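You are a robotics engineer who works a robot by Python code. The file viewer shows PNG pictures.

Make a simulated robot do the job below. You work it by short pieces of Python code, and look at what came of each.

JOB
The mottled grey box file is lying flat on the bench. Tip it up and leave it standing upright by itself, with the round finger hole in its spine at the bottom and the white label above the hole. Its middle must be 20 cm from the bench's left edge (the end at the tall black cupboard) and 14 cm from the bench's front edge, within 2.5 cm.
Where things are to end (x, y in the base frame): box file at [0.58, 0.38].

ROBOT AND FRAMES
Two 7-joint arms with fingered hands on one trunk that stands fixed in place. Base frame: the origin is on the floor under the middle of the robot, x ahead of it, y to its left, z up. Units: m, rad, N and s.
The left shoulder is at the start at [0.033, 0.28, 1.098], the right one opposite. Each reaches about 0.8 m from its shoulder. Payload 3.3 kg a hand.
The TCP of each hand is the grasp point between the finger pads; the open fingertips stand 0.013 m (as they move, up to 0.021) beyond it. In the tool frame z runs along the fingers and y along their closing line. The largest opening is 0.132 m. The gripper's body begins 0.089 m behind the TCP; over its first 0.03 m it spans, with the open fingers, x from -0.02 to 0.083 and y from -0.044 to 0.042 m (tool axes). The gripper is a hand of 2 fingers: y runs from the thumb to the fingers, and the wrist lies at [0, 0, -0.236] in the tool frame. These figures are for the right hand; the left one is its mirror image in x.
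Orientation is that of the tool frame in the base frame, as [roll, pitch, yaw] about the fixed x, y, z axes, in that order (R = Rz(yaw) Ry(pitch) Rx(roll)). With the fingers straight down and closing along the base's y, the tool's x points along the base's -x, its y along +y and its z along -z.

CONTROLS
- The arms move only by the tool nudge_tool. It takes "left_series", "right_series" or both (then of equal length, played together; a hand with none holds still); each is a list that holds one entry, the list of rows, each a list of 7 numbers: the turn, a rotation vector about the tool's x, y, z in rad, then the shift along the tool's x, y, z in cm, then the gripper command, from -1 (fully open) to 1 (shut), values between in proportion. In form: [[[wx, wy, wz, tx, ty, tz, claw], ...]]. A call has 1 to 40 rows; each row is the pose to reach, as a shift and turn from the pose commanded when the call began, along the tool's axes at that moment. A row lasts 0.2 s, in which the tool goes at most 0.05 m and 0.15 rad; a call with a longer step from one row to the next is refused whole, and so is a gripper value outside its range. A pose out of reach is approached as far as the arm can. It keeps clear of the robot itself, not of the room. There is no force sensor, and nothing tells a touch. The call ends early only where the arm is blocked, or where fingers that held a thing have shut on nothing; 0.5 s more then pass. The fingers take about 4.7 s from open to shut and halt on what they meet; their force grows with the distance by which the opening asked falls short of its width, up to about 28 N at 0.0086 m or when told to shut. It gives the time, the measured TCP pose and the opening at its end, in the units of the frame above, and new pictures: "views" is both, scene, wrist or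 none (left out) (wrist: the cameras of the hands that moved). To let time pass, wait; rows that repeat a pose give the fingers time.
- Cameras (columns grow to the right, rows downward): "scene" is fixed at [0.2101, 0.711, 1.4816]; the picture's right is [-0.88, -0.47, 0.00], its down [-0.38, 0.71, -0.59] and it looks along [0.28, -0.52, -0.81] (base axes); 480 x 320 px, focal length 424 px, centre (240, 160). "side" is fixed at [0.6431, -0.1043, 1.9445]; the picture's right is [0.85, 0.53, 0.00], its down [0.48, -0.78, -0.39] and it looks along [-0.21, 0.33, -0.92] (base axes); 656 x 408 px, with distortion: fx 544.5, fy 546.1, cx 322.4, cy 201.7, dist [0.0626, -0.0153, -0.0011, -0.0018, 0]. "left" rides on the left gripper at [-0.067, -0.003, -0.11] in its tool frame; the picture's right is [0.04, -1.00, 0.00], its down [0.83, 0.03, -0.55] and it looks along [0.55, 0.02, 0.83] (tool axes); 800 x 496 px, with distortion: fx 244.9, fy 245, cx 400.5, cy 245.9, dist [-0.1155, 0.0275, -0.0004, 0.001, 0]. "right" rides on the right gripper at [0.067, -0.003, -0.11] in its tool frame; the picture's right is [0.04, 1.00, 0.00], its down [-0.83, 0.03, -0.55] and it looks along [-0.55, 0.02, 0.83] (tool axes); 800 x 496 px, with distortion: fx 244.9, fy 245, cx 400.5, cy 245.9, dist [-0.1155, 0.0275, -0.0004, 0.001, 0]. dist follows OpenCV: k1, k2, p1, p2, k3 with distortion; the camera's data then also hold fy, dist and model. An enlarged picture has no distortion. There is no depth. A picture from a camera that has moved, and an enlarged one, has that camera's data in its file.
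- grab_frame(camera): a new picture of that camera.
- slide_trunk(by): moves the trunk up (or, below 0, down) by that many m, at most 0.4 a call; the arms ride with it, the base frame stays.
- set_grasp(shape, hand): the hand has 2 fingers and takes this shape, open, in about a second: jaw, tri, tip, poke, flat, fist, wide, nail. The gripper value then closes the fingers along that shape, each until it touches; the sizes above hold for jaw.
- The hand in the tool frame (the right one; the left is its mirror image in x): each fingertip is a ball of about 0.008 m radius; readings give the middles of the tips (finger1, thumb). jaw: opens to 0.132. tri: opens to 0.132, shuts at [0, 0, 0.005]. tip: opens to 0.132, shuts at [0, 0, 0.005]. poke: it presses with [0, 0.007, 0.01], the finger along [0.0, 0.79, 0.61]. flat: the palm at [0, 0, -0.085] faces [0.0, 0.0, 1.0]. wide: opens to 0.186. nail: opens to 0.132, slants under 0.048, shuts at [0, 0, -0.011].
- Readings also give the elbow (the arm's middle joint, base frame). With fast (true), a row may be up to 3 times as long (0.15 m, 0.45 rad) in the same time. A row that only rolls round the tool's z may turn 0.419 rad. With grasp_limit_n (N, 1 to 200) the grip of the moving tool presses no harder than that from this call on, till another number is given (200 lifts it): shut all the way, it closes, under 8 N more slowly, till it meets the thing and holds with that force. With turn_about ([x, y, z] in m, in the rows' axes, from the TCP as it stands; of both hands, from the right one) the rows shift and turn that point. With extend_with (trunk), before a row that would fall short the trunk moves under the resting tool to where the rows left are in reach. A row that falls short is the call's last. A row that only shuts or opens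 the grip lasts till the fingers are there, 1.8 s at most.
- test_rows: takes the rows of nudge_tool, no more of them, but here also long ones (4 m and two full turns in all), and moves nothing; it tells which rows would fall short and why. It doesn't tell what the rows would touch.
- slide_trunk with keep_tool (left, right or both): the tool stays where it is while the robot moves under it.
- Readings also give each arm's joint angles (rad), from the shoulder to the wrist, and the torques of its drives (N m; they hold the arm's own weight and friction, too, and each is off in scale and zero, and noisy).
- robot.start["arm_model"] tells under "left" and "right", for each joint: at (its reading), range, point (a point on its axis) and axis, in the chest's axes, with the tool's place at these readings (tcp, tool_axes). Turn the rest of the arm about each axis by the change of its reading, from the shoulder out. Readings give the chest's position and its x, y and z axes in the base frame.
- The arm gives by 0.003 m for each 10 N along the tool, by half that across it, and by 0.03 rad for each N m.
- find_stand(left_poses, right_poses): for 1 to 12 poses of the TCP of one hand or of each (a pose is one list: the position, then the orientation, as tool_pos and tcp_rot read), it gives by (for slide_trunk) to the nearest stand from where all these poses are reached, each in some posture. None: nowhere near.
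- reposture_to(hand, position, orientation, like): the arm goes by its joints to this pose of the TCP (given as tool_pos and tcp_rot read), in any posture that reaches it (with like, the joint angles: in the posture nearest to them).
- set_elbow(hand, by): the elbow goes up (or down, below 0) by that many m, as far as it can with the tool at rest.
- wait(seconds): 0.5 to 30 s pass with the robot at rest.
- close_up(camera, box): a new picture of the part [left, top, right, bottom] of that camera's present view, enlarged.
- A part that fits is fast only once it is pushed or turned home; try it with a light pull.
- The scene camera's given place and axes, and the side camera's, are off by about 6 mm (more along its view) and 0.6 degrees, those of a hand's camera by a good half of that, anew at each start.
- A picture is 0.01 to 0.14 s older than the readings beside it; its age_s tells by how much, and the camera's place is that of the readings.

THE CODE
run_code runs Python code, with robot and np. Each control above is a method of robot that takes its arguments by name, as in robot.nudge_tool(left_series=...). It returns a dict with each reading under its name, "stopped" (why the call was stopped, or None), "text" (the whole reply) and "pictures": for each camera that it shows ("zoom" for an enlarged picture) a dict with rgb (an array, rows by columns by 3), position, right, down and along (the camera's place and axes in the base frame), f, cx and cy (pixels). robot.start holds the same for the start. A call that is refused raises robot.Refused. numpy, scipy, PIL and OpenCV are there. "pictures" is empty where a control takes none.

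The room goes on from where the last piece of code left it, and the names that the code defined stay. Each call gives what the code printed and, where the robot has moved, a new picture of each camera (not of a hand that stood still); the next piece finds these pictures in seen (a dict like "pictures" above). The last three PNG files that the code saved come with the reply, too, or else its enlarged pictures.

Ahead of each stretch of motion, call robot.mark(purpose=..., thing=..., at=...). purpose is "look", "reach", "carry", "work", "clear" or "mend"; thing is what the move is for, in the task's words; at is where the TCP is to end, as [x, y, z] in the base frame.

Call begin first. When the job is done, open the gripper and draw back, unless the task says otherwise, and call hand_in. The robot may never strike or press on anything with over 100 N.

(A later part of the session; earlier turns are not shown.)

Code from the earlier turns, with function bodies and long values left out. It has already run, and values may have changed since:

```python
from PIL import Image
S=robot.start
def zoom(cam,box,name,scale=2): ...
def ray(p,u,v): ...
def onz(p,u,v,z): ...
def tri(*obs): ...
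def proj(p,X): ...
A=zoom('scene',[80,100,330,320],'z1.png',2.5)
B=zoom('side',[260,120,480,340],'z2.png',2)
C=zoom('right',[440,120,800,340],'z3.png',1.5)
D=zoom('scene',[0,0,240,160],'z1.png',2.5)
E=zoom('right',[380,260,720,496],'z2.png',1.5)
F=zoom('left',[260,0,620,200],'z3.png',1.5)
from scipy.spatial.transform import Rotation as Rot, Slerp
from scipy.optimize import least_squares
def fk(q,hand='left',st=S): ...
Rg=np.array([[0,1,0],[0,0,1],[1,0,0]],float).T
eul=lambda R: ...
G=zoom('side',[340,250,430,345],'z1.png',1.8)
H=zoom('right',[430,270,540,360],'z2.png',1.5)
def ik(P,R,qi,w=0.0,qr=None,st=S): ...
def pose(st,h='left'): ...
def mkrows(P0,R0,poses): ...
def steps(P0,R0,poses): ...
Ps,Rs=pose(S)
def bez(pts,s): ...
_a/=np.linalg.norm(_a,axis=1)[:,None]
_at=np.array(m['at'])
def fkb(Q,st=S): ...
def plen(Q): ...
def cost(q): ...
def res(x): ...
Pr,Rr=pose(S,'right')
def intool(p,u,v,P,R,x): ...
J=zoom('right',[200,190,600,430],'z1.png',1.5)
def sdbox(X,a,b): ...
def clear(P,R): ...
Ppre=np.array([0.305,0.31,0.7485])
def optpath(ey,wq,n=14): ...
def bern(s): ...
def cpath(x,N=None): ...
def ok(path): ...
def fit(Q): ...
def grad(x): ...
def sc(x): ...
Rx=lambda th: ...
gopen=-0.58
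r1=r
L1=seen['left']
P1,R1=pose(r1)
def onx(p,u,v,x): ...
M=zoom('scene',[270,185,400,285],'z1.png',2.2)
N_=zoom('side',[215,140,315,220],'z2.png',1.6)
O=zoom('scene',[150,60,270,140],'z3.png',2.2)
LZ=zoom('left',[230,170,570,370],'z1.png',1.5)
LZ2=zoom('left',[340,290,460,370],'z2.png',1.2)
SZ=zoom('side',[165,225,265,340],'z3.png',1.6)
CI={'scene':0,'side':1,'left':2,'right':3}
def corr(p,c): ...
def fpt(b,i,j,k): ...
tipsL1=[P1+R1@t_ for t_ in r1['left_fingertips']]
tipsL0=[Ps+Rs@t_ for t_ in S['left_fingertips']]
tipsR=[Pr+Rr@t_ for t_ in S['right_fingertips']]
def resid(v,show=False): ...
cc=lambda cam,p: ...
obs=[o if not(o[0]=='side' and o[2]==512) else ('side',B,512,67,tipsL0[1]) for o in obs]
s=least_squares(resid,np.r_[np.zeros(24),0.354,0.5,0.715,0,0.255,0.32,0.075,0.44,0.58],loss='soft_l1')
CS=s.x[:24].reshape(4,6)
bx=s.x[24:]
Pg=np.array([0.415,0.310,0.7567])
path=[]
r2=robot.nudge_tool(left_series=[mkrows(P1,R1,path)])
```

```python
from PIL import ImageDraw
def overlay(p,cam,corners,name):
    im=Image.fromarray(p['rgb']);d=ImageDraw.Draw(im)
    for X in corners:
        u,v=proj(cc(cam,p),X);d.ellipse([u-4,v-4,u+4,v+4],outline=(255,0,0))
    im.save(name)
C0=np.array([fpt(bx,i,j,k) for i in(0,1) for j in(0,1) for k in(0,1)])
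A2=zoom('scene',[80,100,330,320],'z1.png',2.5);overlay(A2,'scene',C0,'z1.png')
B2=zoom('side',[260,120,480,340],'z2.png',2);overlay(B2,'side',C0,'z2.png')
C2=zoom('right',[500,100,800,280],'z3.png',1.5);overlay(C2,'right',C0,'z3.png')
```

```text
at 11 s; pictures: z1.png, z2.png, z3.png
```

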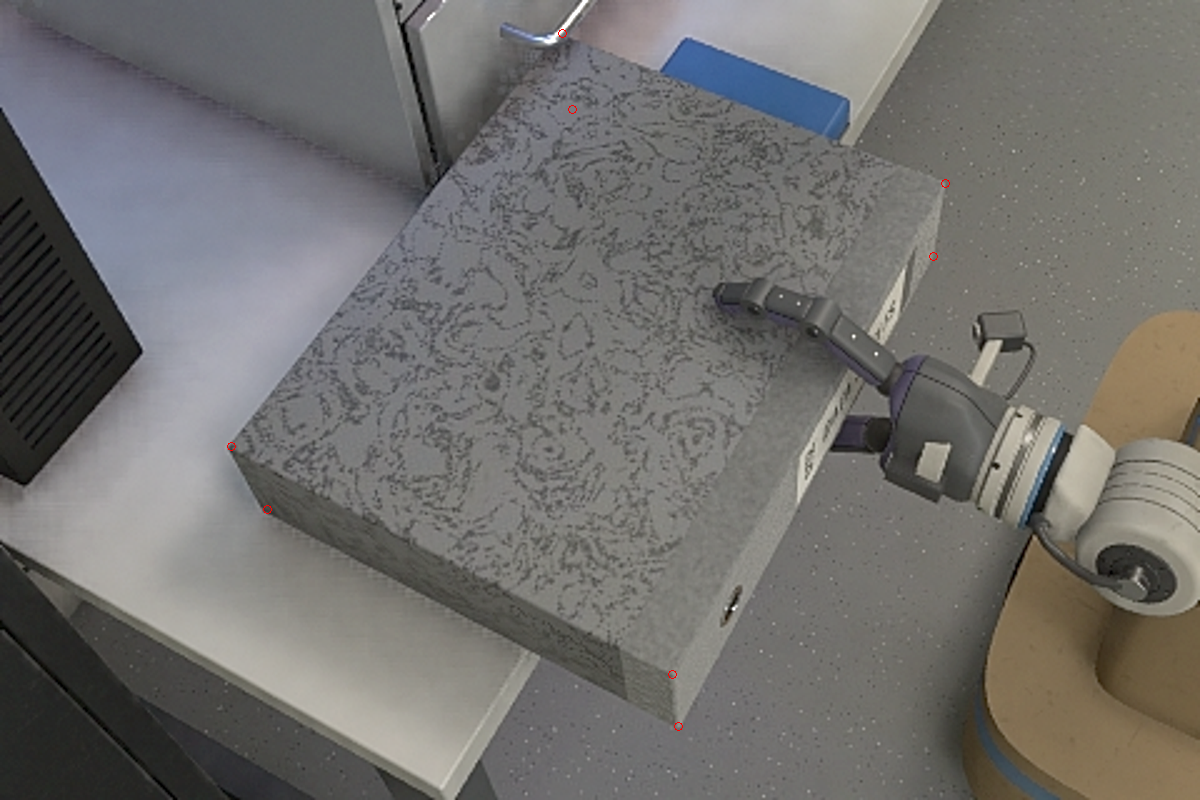

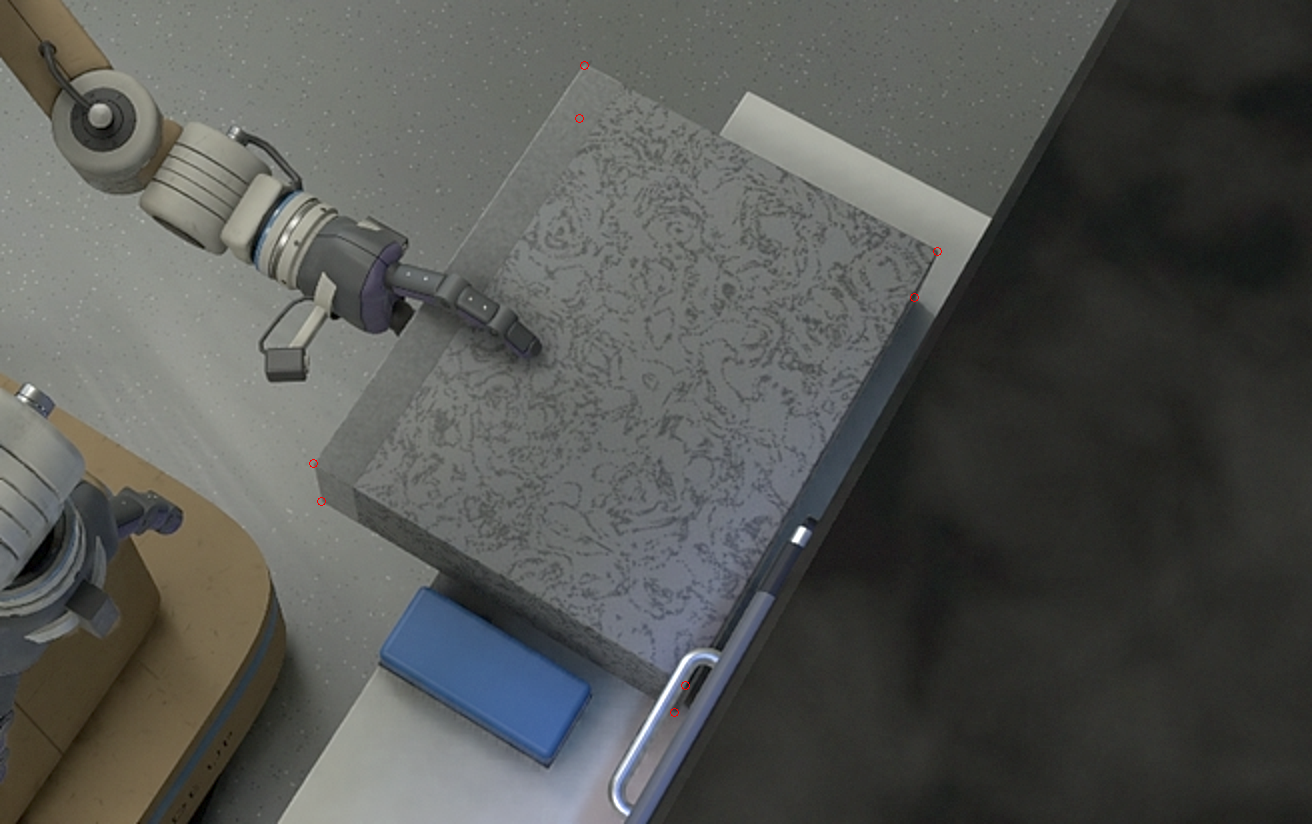

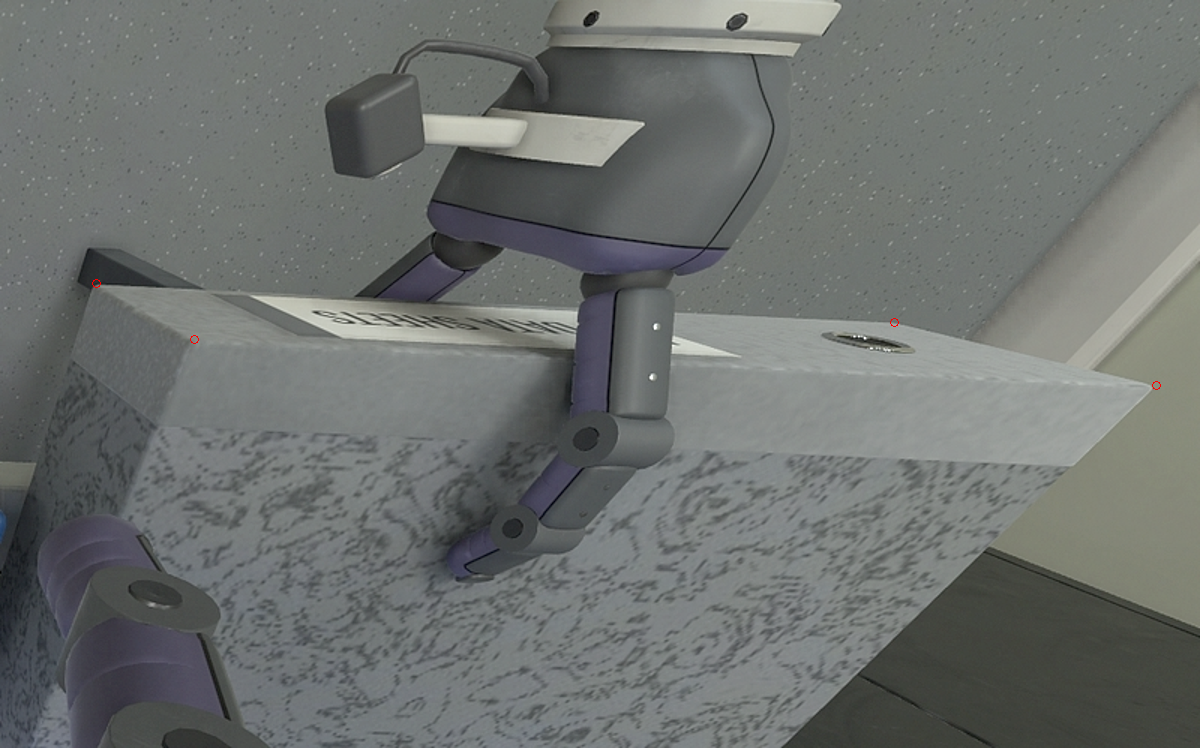

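```python
Pc=Ppre+Rg@R1.T@(Pg-P1);Rc=Rg@R1.T@Rg
Pgr=Pc.copy();zb=0.7207
Ctool=(C0-Pgr)@Rg
print(Pc)
Ed=np.array([Pgr[0]-0.02,0.499,zb]);rel=np.array([0,Pgr[1]-0.499,Pgr[2]-zb])
path=[(Pgr+[-d,0,0],Rg,1) for d in (0.004,0.011,0.017,0.02)]
for th in (1.5,4.5,9,14,19.5,25,30.5,36,41.5,46.5,51,54,55):
    t_=np.radians(th);path.append((Ed+Rx(t_)@rel,Rx(t_)@Rg,1))
print(steps(Pc,Rc,path),robot.test_rows(left_series=[mkrows(Pc,Rc,path)])['text'])
def go(path,**k):
    global Pc,Rc
    r=robot.nudge_tool(left_series=[mkrows(Pc,Rc,path)],**k)
    Pc,Rc=np.array(path[-1][0]),path[-1][1]
    print('stopped',r['stopped'],'cmd',Pc,eul(Rc))
    print('\n'.join(l for l in r['text'].split('\n') if not l.startswith('right')))
    return r
robot.mark(purpose='work',thing='box file',at=[float(v) for v in path[-1][0]])
r3=go(path)
def check(r):
    P,R=pose(r);Cn=P+Ctool@R.T
    a=zoom('scene',[20,60,330,320],'z1.png',2.5);overlay(a,'scene',Cn,'z1.png')
    b=zoom('side',[270,70,490,290],'z2.png',2);overlay(b,'side',Cn,'z2.png')
    c=zoom('right',[520,130,800,420],'z3.png',1.5);overlay(c,'right',Cn,'z3.png')
    return a,b,c
A3,B3,C3=check(r3)
```

```text
[0.4187 0.3083 0.7584]
(np.float64(0.018650118492559424), 0.09599310885968818) every row is in reach
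left fingertips at the last pose, as now bent (base frame): [[0.403, 0.452, 0.923], [0.402, 0.381, 0.873]]
stopped None cmd [0.3987 0.4205 0.8985] [1.5708 0.9599 1.5708]
time_s: 15.2
left_tool_pos: [0.3985, 0.4214, 0.899]
left_tcp_rot: [1.561, 0.952, 1.558]
left_finger_gap: 0.0639
left_shape: jaw
left_fingertips: [[0.0002, 0.0353, 0.0056], [-0.0001, -0.0458, 0.0041]]
left_joint angles: [-0.71, 0.67, 0.246, 2.33, 0.255, -0.148, 1.578]
left_joint torques: [2.67, 6.08, 4.48, 4.9, 1.59, 1.44, 0.21]
left_elbow: [-0.1045, 0.4658, 0.9167]
left joints allow a turn about the tool's z of: [4.538, -1.396]
trunk travel left (down, up): [-0.38, 0.381]
chest position: [0.0161, 0.0034, 1.0984]
chest axes: [[0.998, -0.0001, -0.0634], [0.0, 1.0, -0.0023], [0.0634, 0.0023, 0.998]]
at 15 s; pictures: scene, left, side, z1.png, z2.png, z3.png
```

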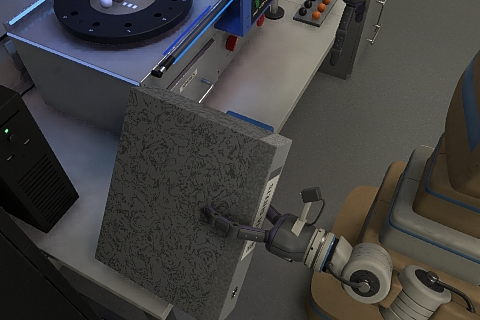

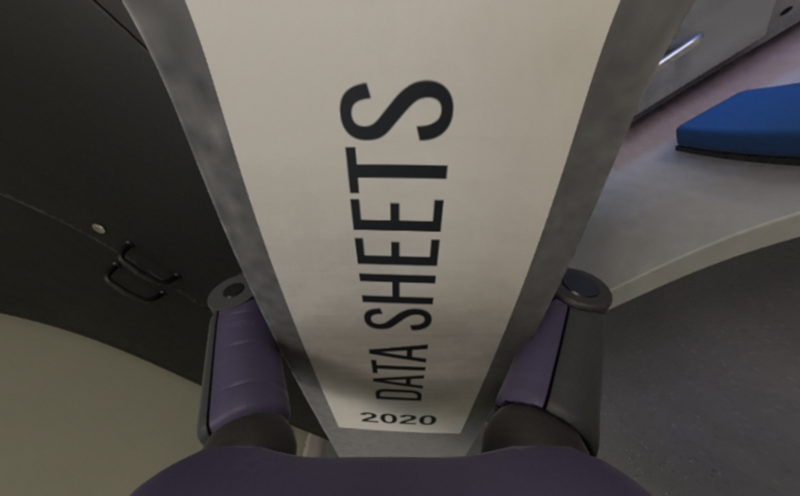

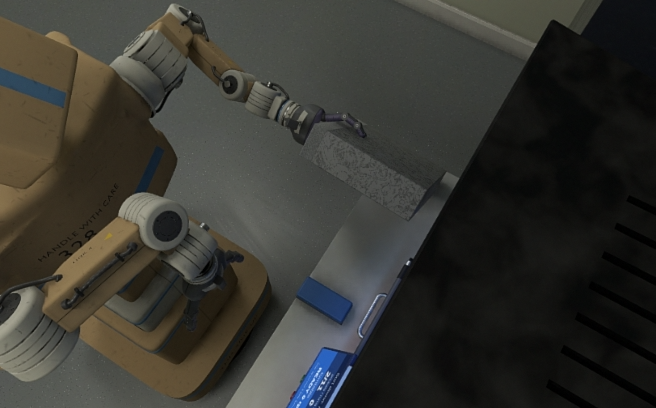

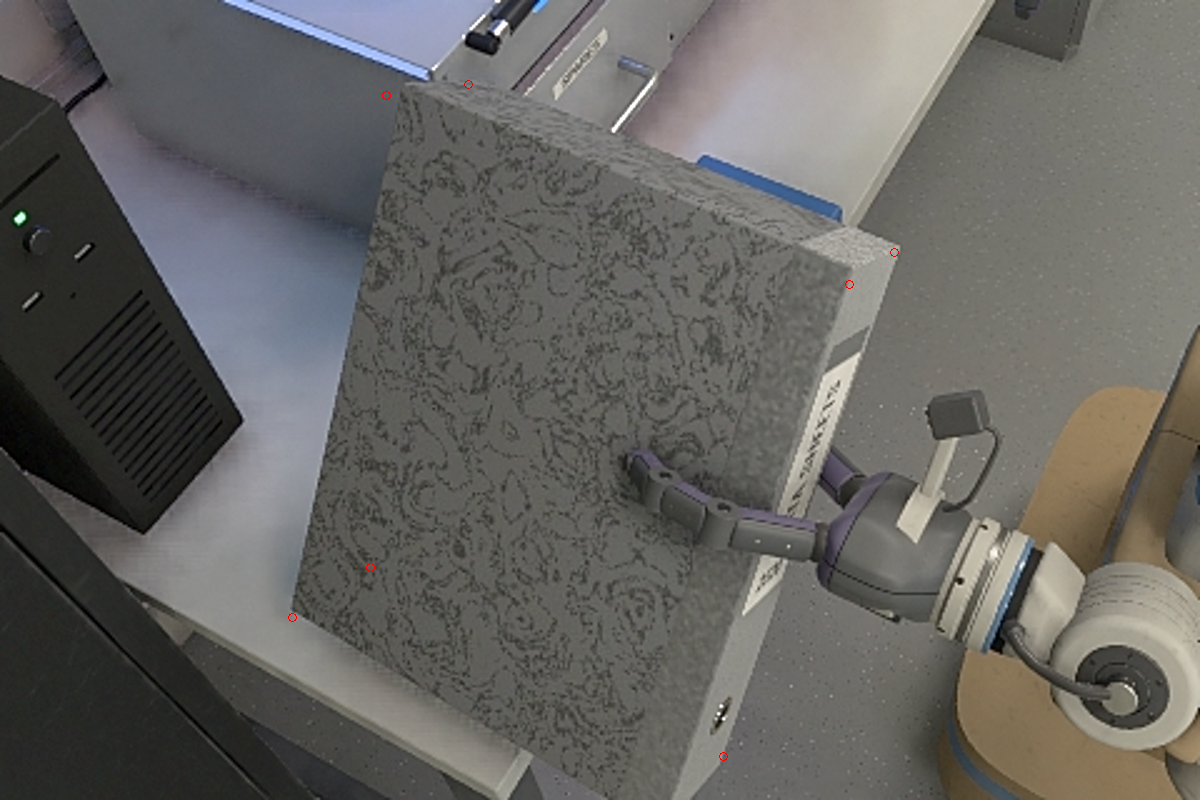

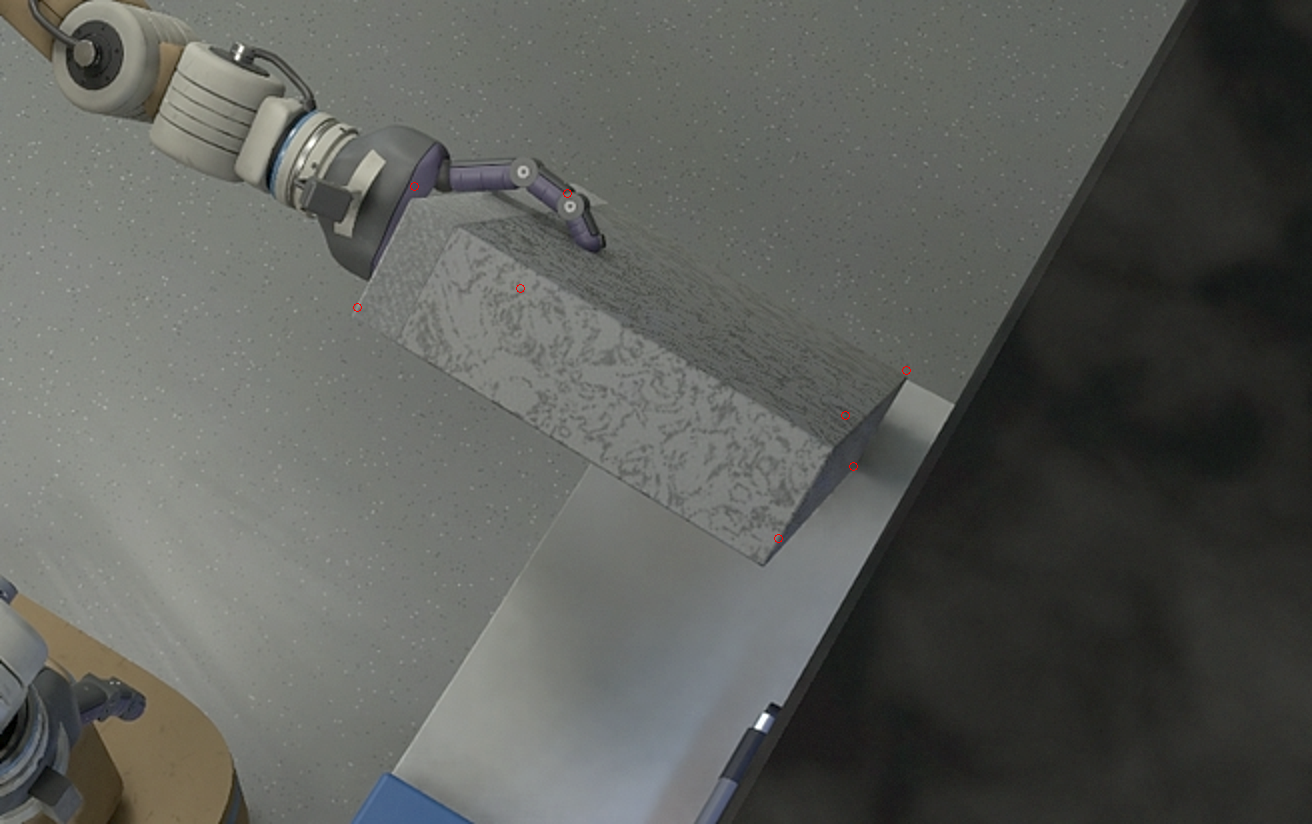

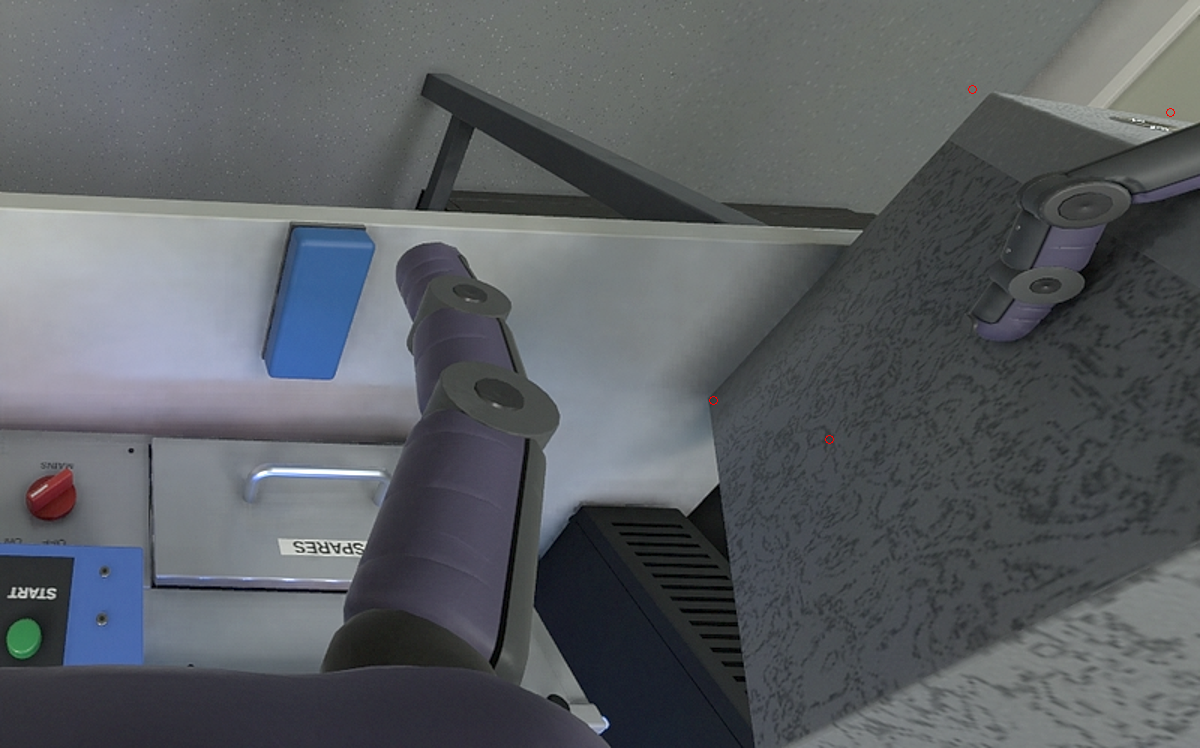

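```python
def fitfile(ob,P0,R0_,dims=(0.253,0.318,0.070)):
    def pt(v,ijk):
        return v[:3]+Rot.from_rotvec(v[3:6]).as_matrix()@R0_@((np.array(ijk)-.5)*v[6:9]*[1,-1,1])
    def f(v):
        out=[]
        for cam,p,u,w,ijk in ob:
            o,d=ray(cc(cam,p),u,w);out+=list(np.cross(pt(v,ijk)-o,d)/0.001)
        return np.r_[out,(v[6:9]-dims)/0.003]
    s=least_squares(f,np.r_[P0,0,0,0,dims]);v=s.x
    R=Rot.from_rotvec(v[3:6]).as_matrix()@R0_
    print('centre',v[:3],'rpy deg',np.degrees(eul(R)),'dims',v[6:],'res mm',np.linalg.norm(s.fun[:-3].reshape(-1,3),axis=1).round(1))
    Cn=np.array([pt(v,(i,j,k)) for i in(0,1) for j in(0,1) for k in(0,1)])
    return v[:3],R,Cn
ob=[('scene',A3,403,84,(1,1,1)),('scene',A3,850,267,(0,1,1)),('scene',A3,899,247,(0,1,0)),('scene',A3,291,609,(1,0,1)),('scene',A3,718,768,(0,0,0)),
('side',B3,764,566,(1,1,0)),('side',B3,830,449,(1,1,1)),('side',B3,353,314,(0,1,0)),('side',B3,415,198,(0,1,1)),('side',B3,907,377,(1,0,1)),
('right',C3,993,92,(0,0,0)),('right',C3,709,399,(1,0,0))]
cF,RF,CF=fitfile(ob,[0.46,0.44,0.87],Rx(0.96));print(CF)
def axes(q,st):
    R=np.eye(3);out=[]
    for i in range(7):
        out.append(R@_a[i]);R=R@Rot.from_rotvec(_a[i]*(q[i]-_at[i])).as_matrix()
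    return np.array(out)@np.array(st['chest axes'])
def regs(st):
    q=np.array(st['left_joint angles']);P,R,pts=fk(q,'left',st);ax=axes(q,st)
    J=np.cross(ax,P-pts)
    cols=[]
    for X,n in ((pts[3],3),(pts[4],4),(pts[5],5),(pts[5]+R[:,2]*0.1,7)):
        c=np.cross(ax,X-pts)[:,2];c[n:]=0;cols.append(c)
    return np.array(cols).T,J,np.array(st['left_joint torques'])
Y=np.vstack([regs(s_)[0] for s_ in (S,r1)]);T=np.r_[regs(S)[2],regs(r1)[2]]
wm=np.linalg.lstsq(Y,T,rcond=None)[0];print(wm,(Y@wm-T).round(2))
def load(st):
    Y,J,T=regs(st);w=np.array([.3,.3,.4,.5,1,1,1]);F=np.linalg.lstsq(J*w[:,None],(T-Y@wm)*w,rcond=None)[0];print('force by hand',F.round(1),(T-Y@wm).round(2),J[:,2].round(2))
load(r2);load(r3)
```

```text
centre [0.4618 0.4333 0.8721] rpy deg [-52.1309   1.2551  -2.3916] dims [0.2531 0.3207 0.0704] res mm [0.8 1.1 0.5 1.1 1.5 0.6 1.9 0.3 1.3 0.8 0.8 0.8]
[[0.3351 0.5093 0.7267]
 [0.3384 0.5648 0.7699]
 [0.3324 0.3123 0.9798]
 [0.3357 0.3678 1.0231]
 [0.5879 0.4987 0.7212]
 [0.5912 0.5542 0.7644]
 [0.5852 0.3018 0.9743]
 [0.5885 0.3573 1.0175]]
[24.4017 -4.7783 21.7991  2.9367] [-0.46 -0.43  0.2   0.75 -0.   -0.1   0.04 -0.57 -0.49 -0.08  1.34  0.12 -0.67  0.04]
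force by hand [ 2.7  0.1 -0.7] [ 1.39  0.09  0.09 -1.55 -0.01  0.4  -0.02] [ 0.38  0.02  0.13  0.47  0.07  0.23 -0.  ]
force by hand [ 8.3 -0.7  2.9] [2.82 0.85 0.6  0.18 0.39 1.2  0.21] [0.36 0.1  0.3  0.39 0.18 0.19 0.  ]
at 15 s; pictures: none, as the robot has not moved
```

```python
def sm(s): s=np.clip(s,0,1);return s*s*(3-2*s)
N=28;path=[]
Ed1=np.array([0.500,0.384-rel[2],zb+0.002])
for s_ in np.arange(1,N+1)/N:
    u=np.clip(s_/0.8,0,1);th=np.radians(55+35*(1-(1-u)**3*(1+3*u)))
    E_=Ed+(Ed1-Ed)*sm((s_-0.14)/0.86)
    path.append((E_+Rx(th)@rel,Rx(th)@Rg,1))
    Cn=path[-1][0]+Ctool@path[-1][1].T
    if len(path)%3==1:print(round(np.degrees(th),1),E_,path[-1][0],Cn.min(0),Cn.max(0))
tt=robot.test_rows(left_series=[mkrows(Pc,Rc,path)])['text'];print(steps(Pc,Rc,path),tt)
assert tt.startswith('every')
robot.mark(purpose='carry',thing='box file',at=[float(v) for v in path[-1][0]])
r4=go(path)
A4,B4,C4=check(r4);load(r4)
```

```text
55.4 [0.3987 0.499  0.7207] [0.3987 0.4217 0.899 ] [0.3337 0.3181 0.7209] [0.5868 0.5575 1.0234]
60.2 [0.3987 0.499  0.7207] [0.3987 0.437  0.9049] [0.3337 0.3407 0.7209] [0.5868 0.5607 1.0326]
68.0 [0.4033 0.4921 0.7208] [0.4033 0.4555 0.9117] [0.3382 0.3726 0.721 ] [0.5914 0.5581 1.0428]
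76.1 [0.4148 0.4747 0.721 ] [0.4148 0.4655 0.9152] [0.3498 0.3983 0.7212] [0.6029 0.5438 1.0474]
82.9 [0.4311 0.4502 0.7213] [0.4311 0.4641 0.9152] [0.366  0.411  0.7215] [0.6192 0.5209 1.0463]
87.4 [0.4496 0.4223 0.7217] [0.4496 0.4514 0.9139] [0.3846 0.408  0.7219] [0.6377 0.4934 1.0432]
89.6 [0.4681 0.3944 0.7221] [0.4681 0.4306 0.913 ] [0.4031 0.392  0.7223] [0.6562 0.4655 1.0412]
90.0 [0.4843 0.37   0.7224] [0.4843 0.4077 0.9131] [0.4192 0.3701 0.7226] [0.6724 0.4412 1.041 ]
90.0 [0.4957 0.3528 0.7226] [0.4957 0.3905 0.9133] [0.4307 0.3529 0.7228] [0.6838 0.424  1.0412]
90.0 [0.5    0.3463 0.7227] [0.5    0.384  0.9134] [0.435  0.3463 0.7229] [0.6881 0.4175 1.0413]
(np.float64(0.009669415641219157), 0.04842653692825754) every row is in reach
left fingertips at the last pose, as now bent (base frame): [[0.504, 0.42, 0.915], [0.503, 0.338, 0.915]]
stopped None cmd [0.5    0.384  0.9134] [-0.      1.5708  0.    ]
time_s: 21.7
left_tool_pos: [0.4983, 0.3854, 0.9146]
left_tcp_rot: [-3.069, 1.567, -3.07]
left_finger_gap: 0.0639
left_shape: jaw
left_fingertips: [[0.0002, 0.0353, 0.0056], [-0.0001, -0.0458, 0.0041]]
left_joint angles: [-0.18, 0.654, -0.016, 2.196, 0.175, -0.424, 2.133]
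left_joint torques: [9.29, 7.65, 6.22, 7.02, 1.89, 2.43, 0.02]
left_elbow: [0.0055, 0.4578, 0.8661]
left joints allow a turn about the tool's z of: [5.236, -0.873]
trunk travel left (down, up): [-0.38, 0.381]
chest position: [0.0166, 0.0032, 1.0965]
chest axes: [[0.9979, -0.0002, -0.0649], [0.0, 1.0, -0.0024], [0.0649, 0.0024, 0.9979]]
force by hand [10.8 -1.7  8.1] [4.86 1.56 2.34 2.27 0.81 2.18 0.02] [0.46 0.1  0.3  0.4  0.15 0.2  0.  ]
at 22 s; pictures: scene, left, side, z1.png, z2.png, z3.png
```

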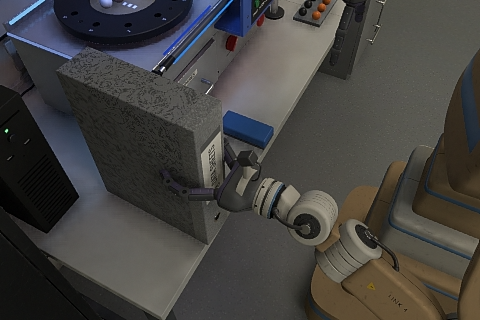

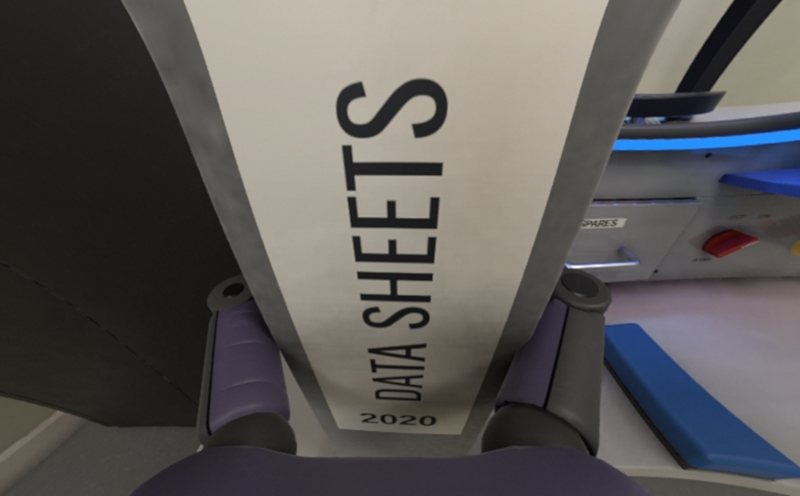

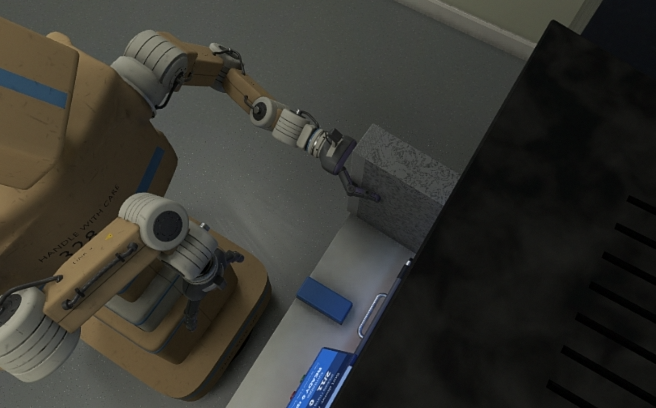

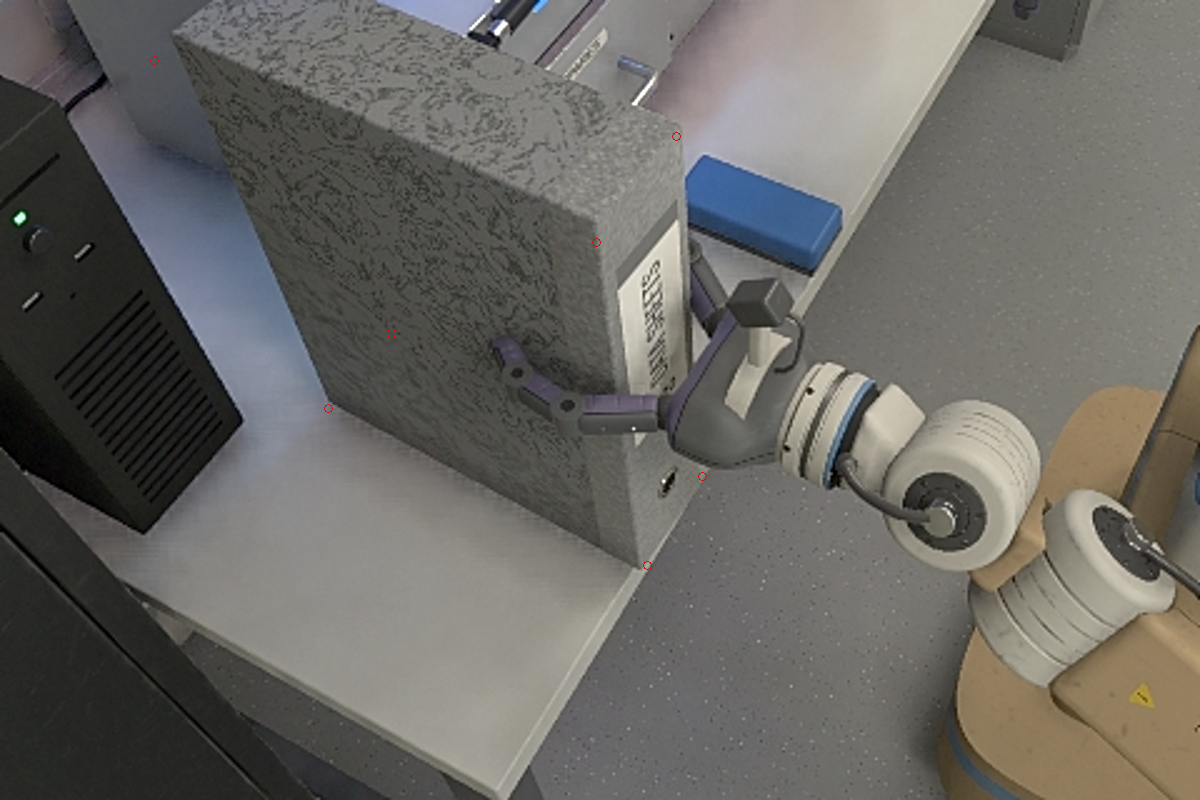

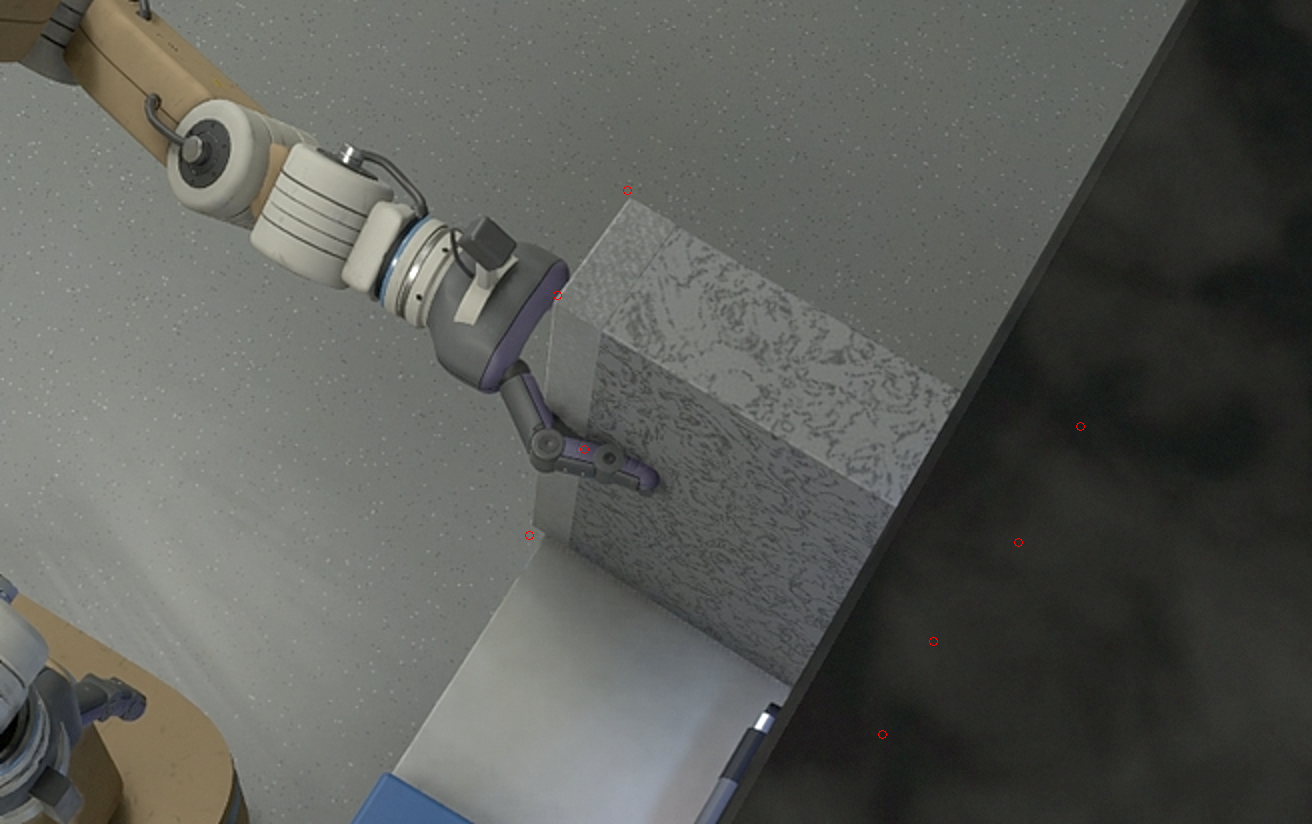

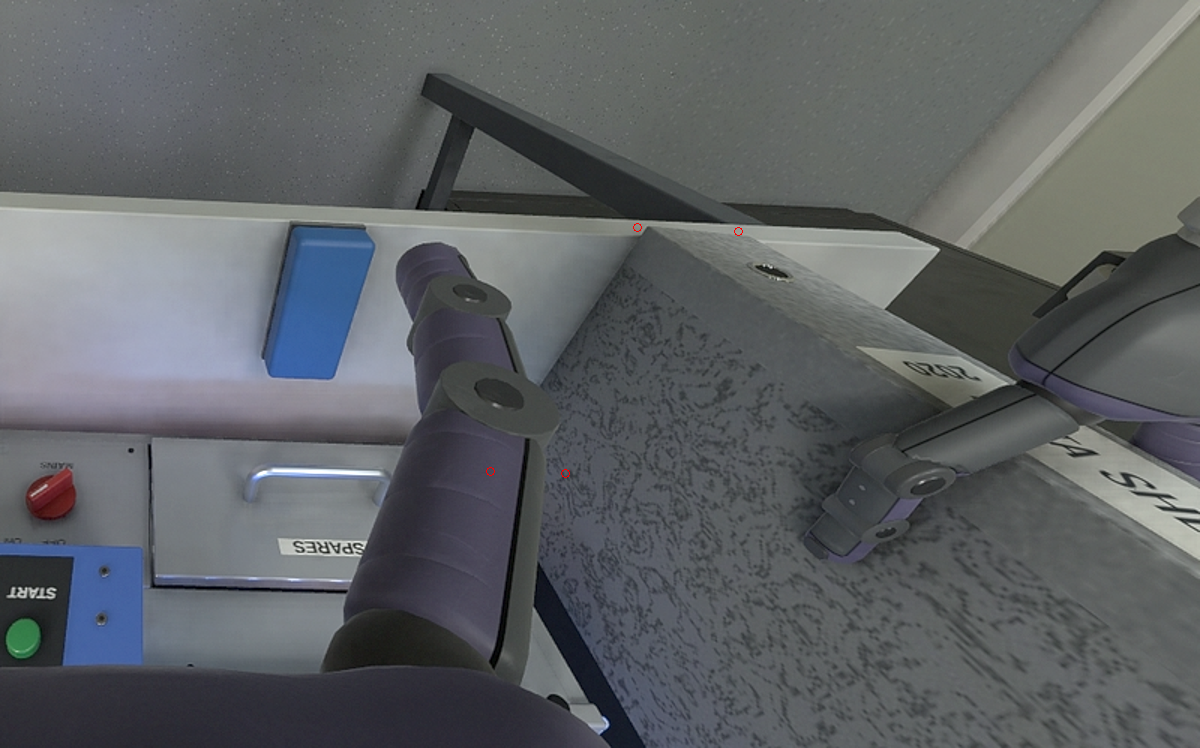

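```python
ob=[('scene',A4,171,34,(1,1,1)),('scene',A4,594,219,(0,1,1)),('scene',A4,681,124,(0,1,0)),('scene',A4,329,402,(1,0,1)),('scene',A4,642,570,(0,0,1)),
('side',B4,631,197,(0,1,1)),('side',B4,555,302,(0,1,0)),('side',B4,533,525,(0,0,0)),('right',C4,649,227,(0,0,0))]
cF,RF,CF=fitfile(ob,[0.56,0.38,0.88],Rx(np.pi/2),(0.253,0.32,0.069));print(CF)
```

```text
centre [0.5611 0.3783 0.8853] rpy deg [-87.8115   0.7841  -2.3511] dims [0.2532 0.32   0.0705] res mm [0.8 0.8 0.5 0.7 0.9 0.7 0.2 0.1 0.4]
[[0.4312 0.3545 0.7258]
 [0.4342 0.4249 0.7285]
 [0.4351 0.3421 1.0455]
 [0.438  0.4126 1.0482]
 [0.6842 0.3441 0.7223]
 [0.6871 0.4146 0.725 ]
 [0.6881 0.3318 1.0421]
 [0.691  0.4022 1.0448]]
at 22 s; pictures: none, as the robot has not moved
```

```python
cT=np.array([0.5805,0.379,0.8808]);path=[]
for s_,sz in ((0.12,0),(0.4,0),(0.72,0.1),(0.94,0.4),(1,0.8),(1,1)):
    dR=Rx(np.radians(2.1*s_))@Rot.from_rotvec([0,0,np.radians(2.2*s_)]).as_matrix()
    c=cF+(cT-cF)*np.array([s_,s_,sz])
    path.append((c+dR@(Pc-cF),dR@Rc,1))
robot.mark(purpose='carry',thing='box file',at=[float(v) for v in path[-1][0]])
r5=go(path);load(r5)
A5=zoom('scene',[20,30,300,290],'z1.png',2.5)
B5=zoom('side',[290,100,470,280],'z2.png',2)
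C5=zoom('right',[520,180,720,340],'z3.png',1.5)
```

```text
stopped None cmd [0.5192 0.3833 0.9088] [-1.6092  1.5341 -1.5708]
time_s: 23.5
left_tool_pos: [0.5175, 0.3826, 0.9107]
left_tcp_rot: [-1.545, 1.534, -1.505]
left_finger_gap: 0.0639
left_shape: jaw
left_fingertips: [[0.0002, 0.0353, 0.0056], [-0.0001, -0.0458, 0.0041]]
left_joint angles: [-0.084, 0.579, -0.066, 2.135, 0.201, -0.45, 2.086]
left_joint torques: [9.52, 6.14, 5.29, 5.82, 1.78, 2.08, -0.07]
left_elbow: [0.0246, 0.4378, 0.8499]
left joints allow a turn about the tool's z of: [5.236, -1.047]
trunk travel left (down, up): [-0.38, 0.381]
chest position: [0.0165, 0.0028, 1.0966]
chest axes: [[0.9979, -0.0002, -0.0649], [0.0001, 1.0, -0.0021], [0.0649, 0.0021, 0.9979]]
force by hand [11.3  0.1  6.2] [ 4.2   0.58  1.7   0.9   0.85  1.82 -0.07] [0.48 0.1  0.28 0.42 0.13 0.21 0.  ]
at 24 s; pictures: scene, left, side, z1.png, z2.png, z3.png
```

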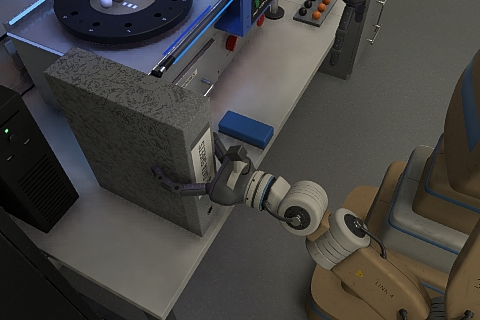

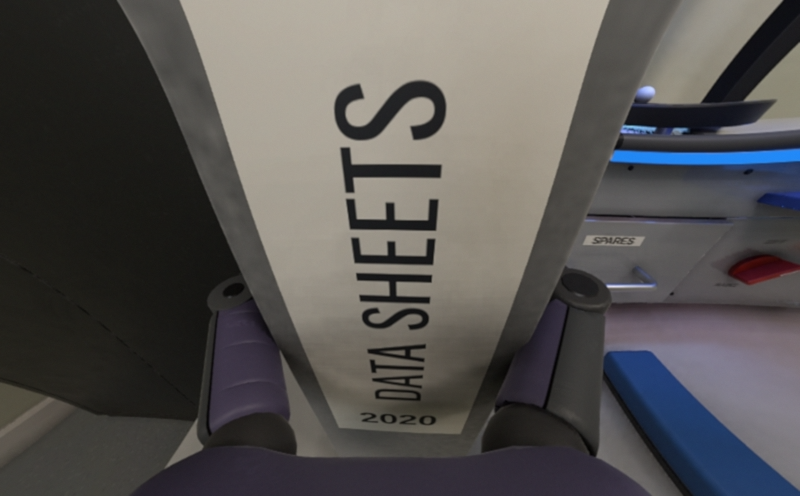

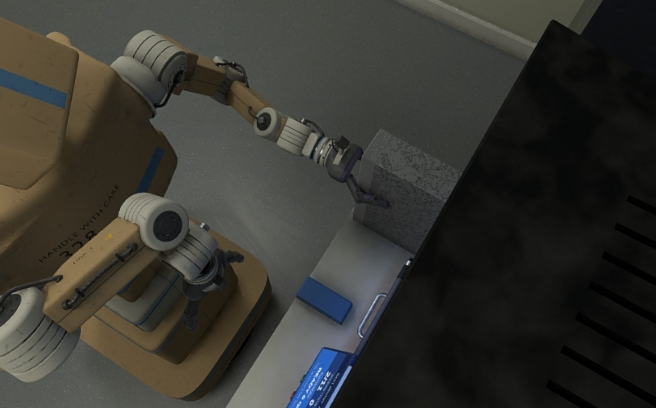

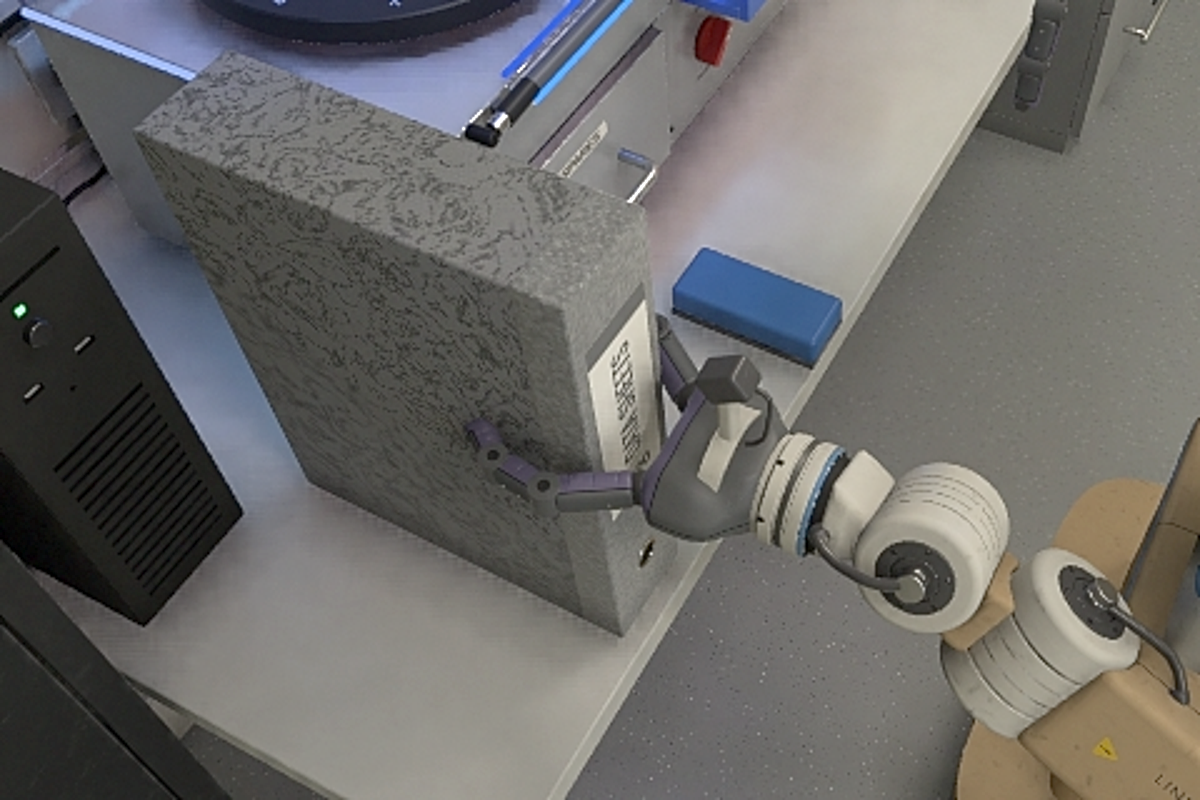

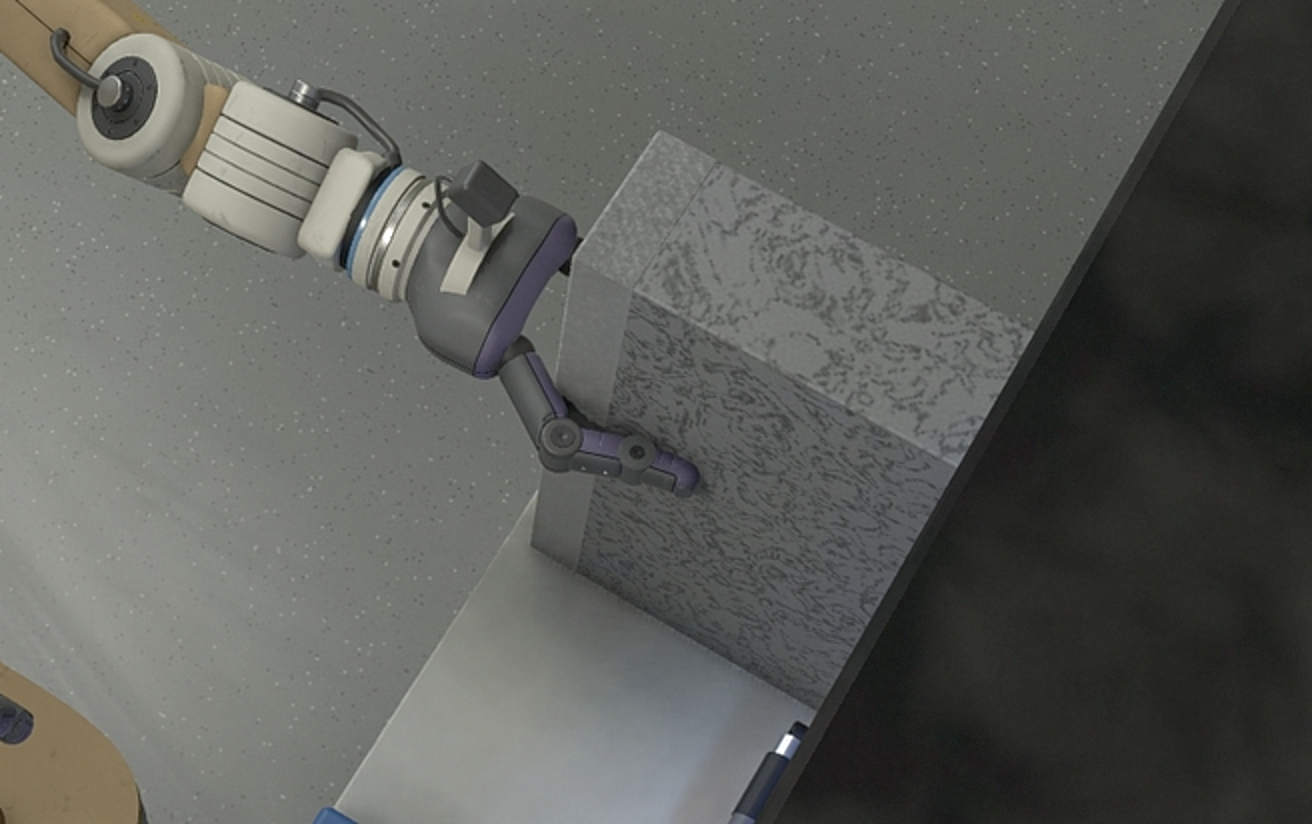

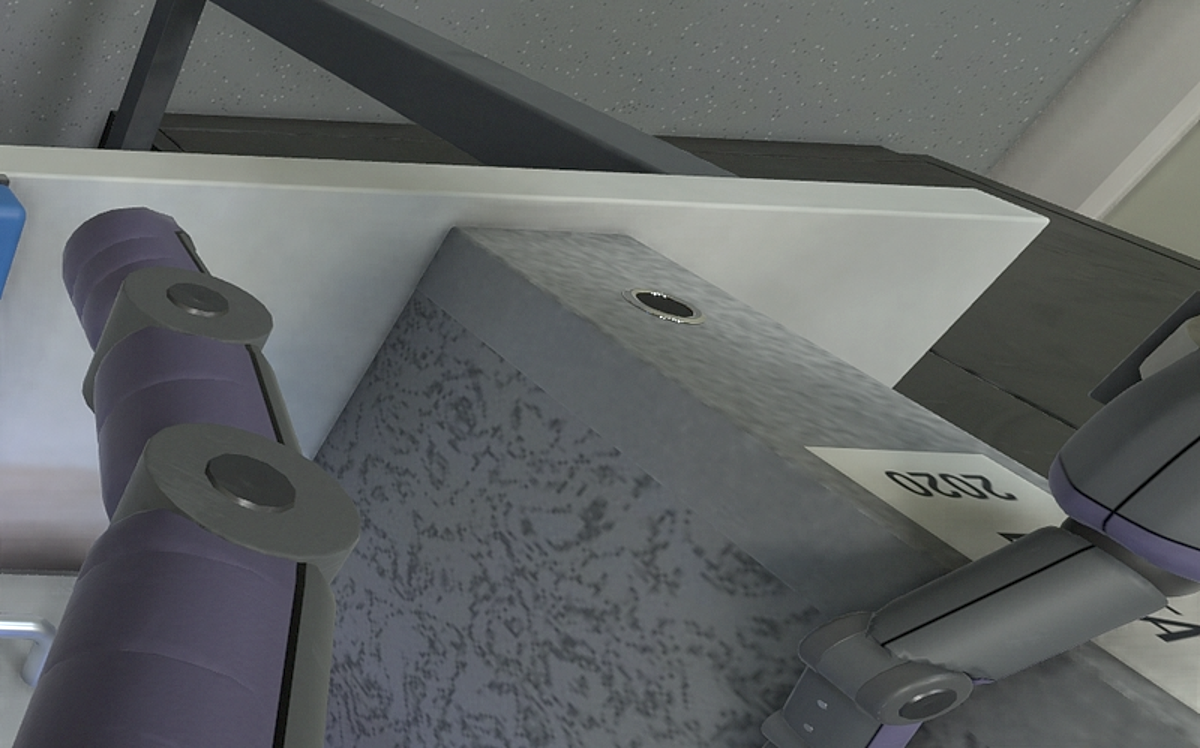

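```python
ob=[('scene',A5,133,130,(1,1,1)),('scene',A5,229,51,(1,1,0)),('scene',A5,562,310,(0,1,1)),('scene',A5,644,209,(0,1,0)),('scene',A5,308,481,(1,0,1)),('scene',A5,622,636,(0,0,1)),
('side',B5,660,130,(0,1,1)),('side',B5,572,258,(0,1,0)),('side',B5,531,544,(0,0,0)),('right',C5,453,227,(0,0,0)),('right',C5,624,234,(0,0,1))]
cF,RF,CF=fitfile(ob,[0.58,0.38,0.88],Rx(np.pi/2),(0.253,0.32,0.070));print(CF)
```

```text
centre [0.5817 0.3769 0.8814] rpy deg [-90.0086  -0.0291  -0.5159] dims [0.254  0.3199 0.0701] res mm [0.3 0.9 0.4 0.4 1.1 0.8 1.  0.5 1.4 0.3 1.2]
[[0.4545 0.343  0.7213]
 [0.4551 0.4131 0.7213]
 [0.4543 0.343  1.0413]
 [0.4549 0.4131 1.0413]
 [0.7084 0.3407 0.7215]
 [0.709  0.4108 0.7214]
 [0.7082 0.3407 1.0414]
 [0.7089 0.4108 1.0414]]
at 24 s; pictures: none, as the robot has not moved
```

```python
path=[(Pc.copy(),Rc,-0.8)]+[(Pc+np.array([-d,-0.004*min(1,d/0.04),0]),Rc,-1) for d in (0.008,0.028,0.058,0.092,0.122,0.142,0.15)]
tt=robot.test_rows(left_series=[mkrows(Pc,Rc,path)])['text'];assert tt.startswith('every'),tt
robot.mark(purpose='clear',thing='box file',at=[float(v) for v in path[-1][0]])
r6=go(path)
A6=zoom('scene',[20,30,300,290],'z1.png',2.5);overlay(A6,'scene',CF,'z1.png')
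B6=zoom('side',[280,100,480,345],'z2.png',2);overlay(B6,'side',CF,'z2.png')
```

```text
stopped None cmd [0.3692 0.3793 0.9088] [-1.6092  1.5341 -1.5708]
time_s: 26.6
left_tool_pos: [0.3676, 0.3786, 0.9106]
left_tcp_rot: [-1.545, 1.531, -1.51]
left_finger_gap: 0.131
left_shape: jaw
left_fingertips: [[0.0, 0.0747, 0.0052], [0.0002, -0.0745, 0.0048]]
left_joint angles: [-0.702, 0.293, 0.319, 2.515, -0.002, -0.234, 2.039]
left_joint torques: [-0.19, 3.85, 2.47, 4.16, 0.62, 0.95, -0.01]
left_elbow: [-0.1392, 0.3711, 0.88]
left joints allow a turn about the tool's z of: [5.061, -0.873]
trunk travel left (down, up): [-0.38, 0.381]
chest position: [0.0153, 0.0019, 1.0985]
chest axes: [[0.998, -0.0002, -0.0632], [0.0001, 1.0, -0.0013], [0.0632, 0.0013, 0.998]]
at 27 s; pictures: scene, left, side, z1.png, z2.png
```

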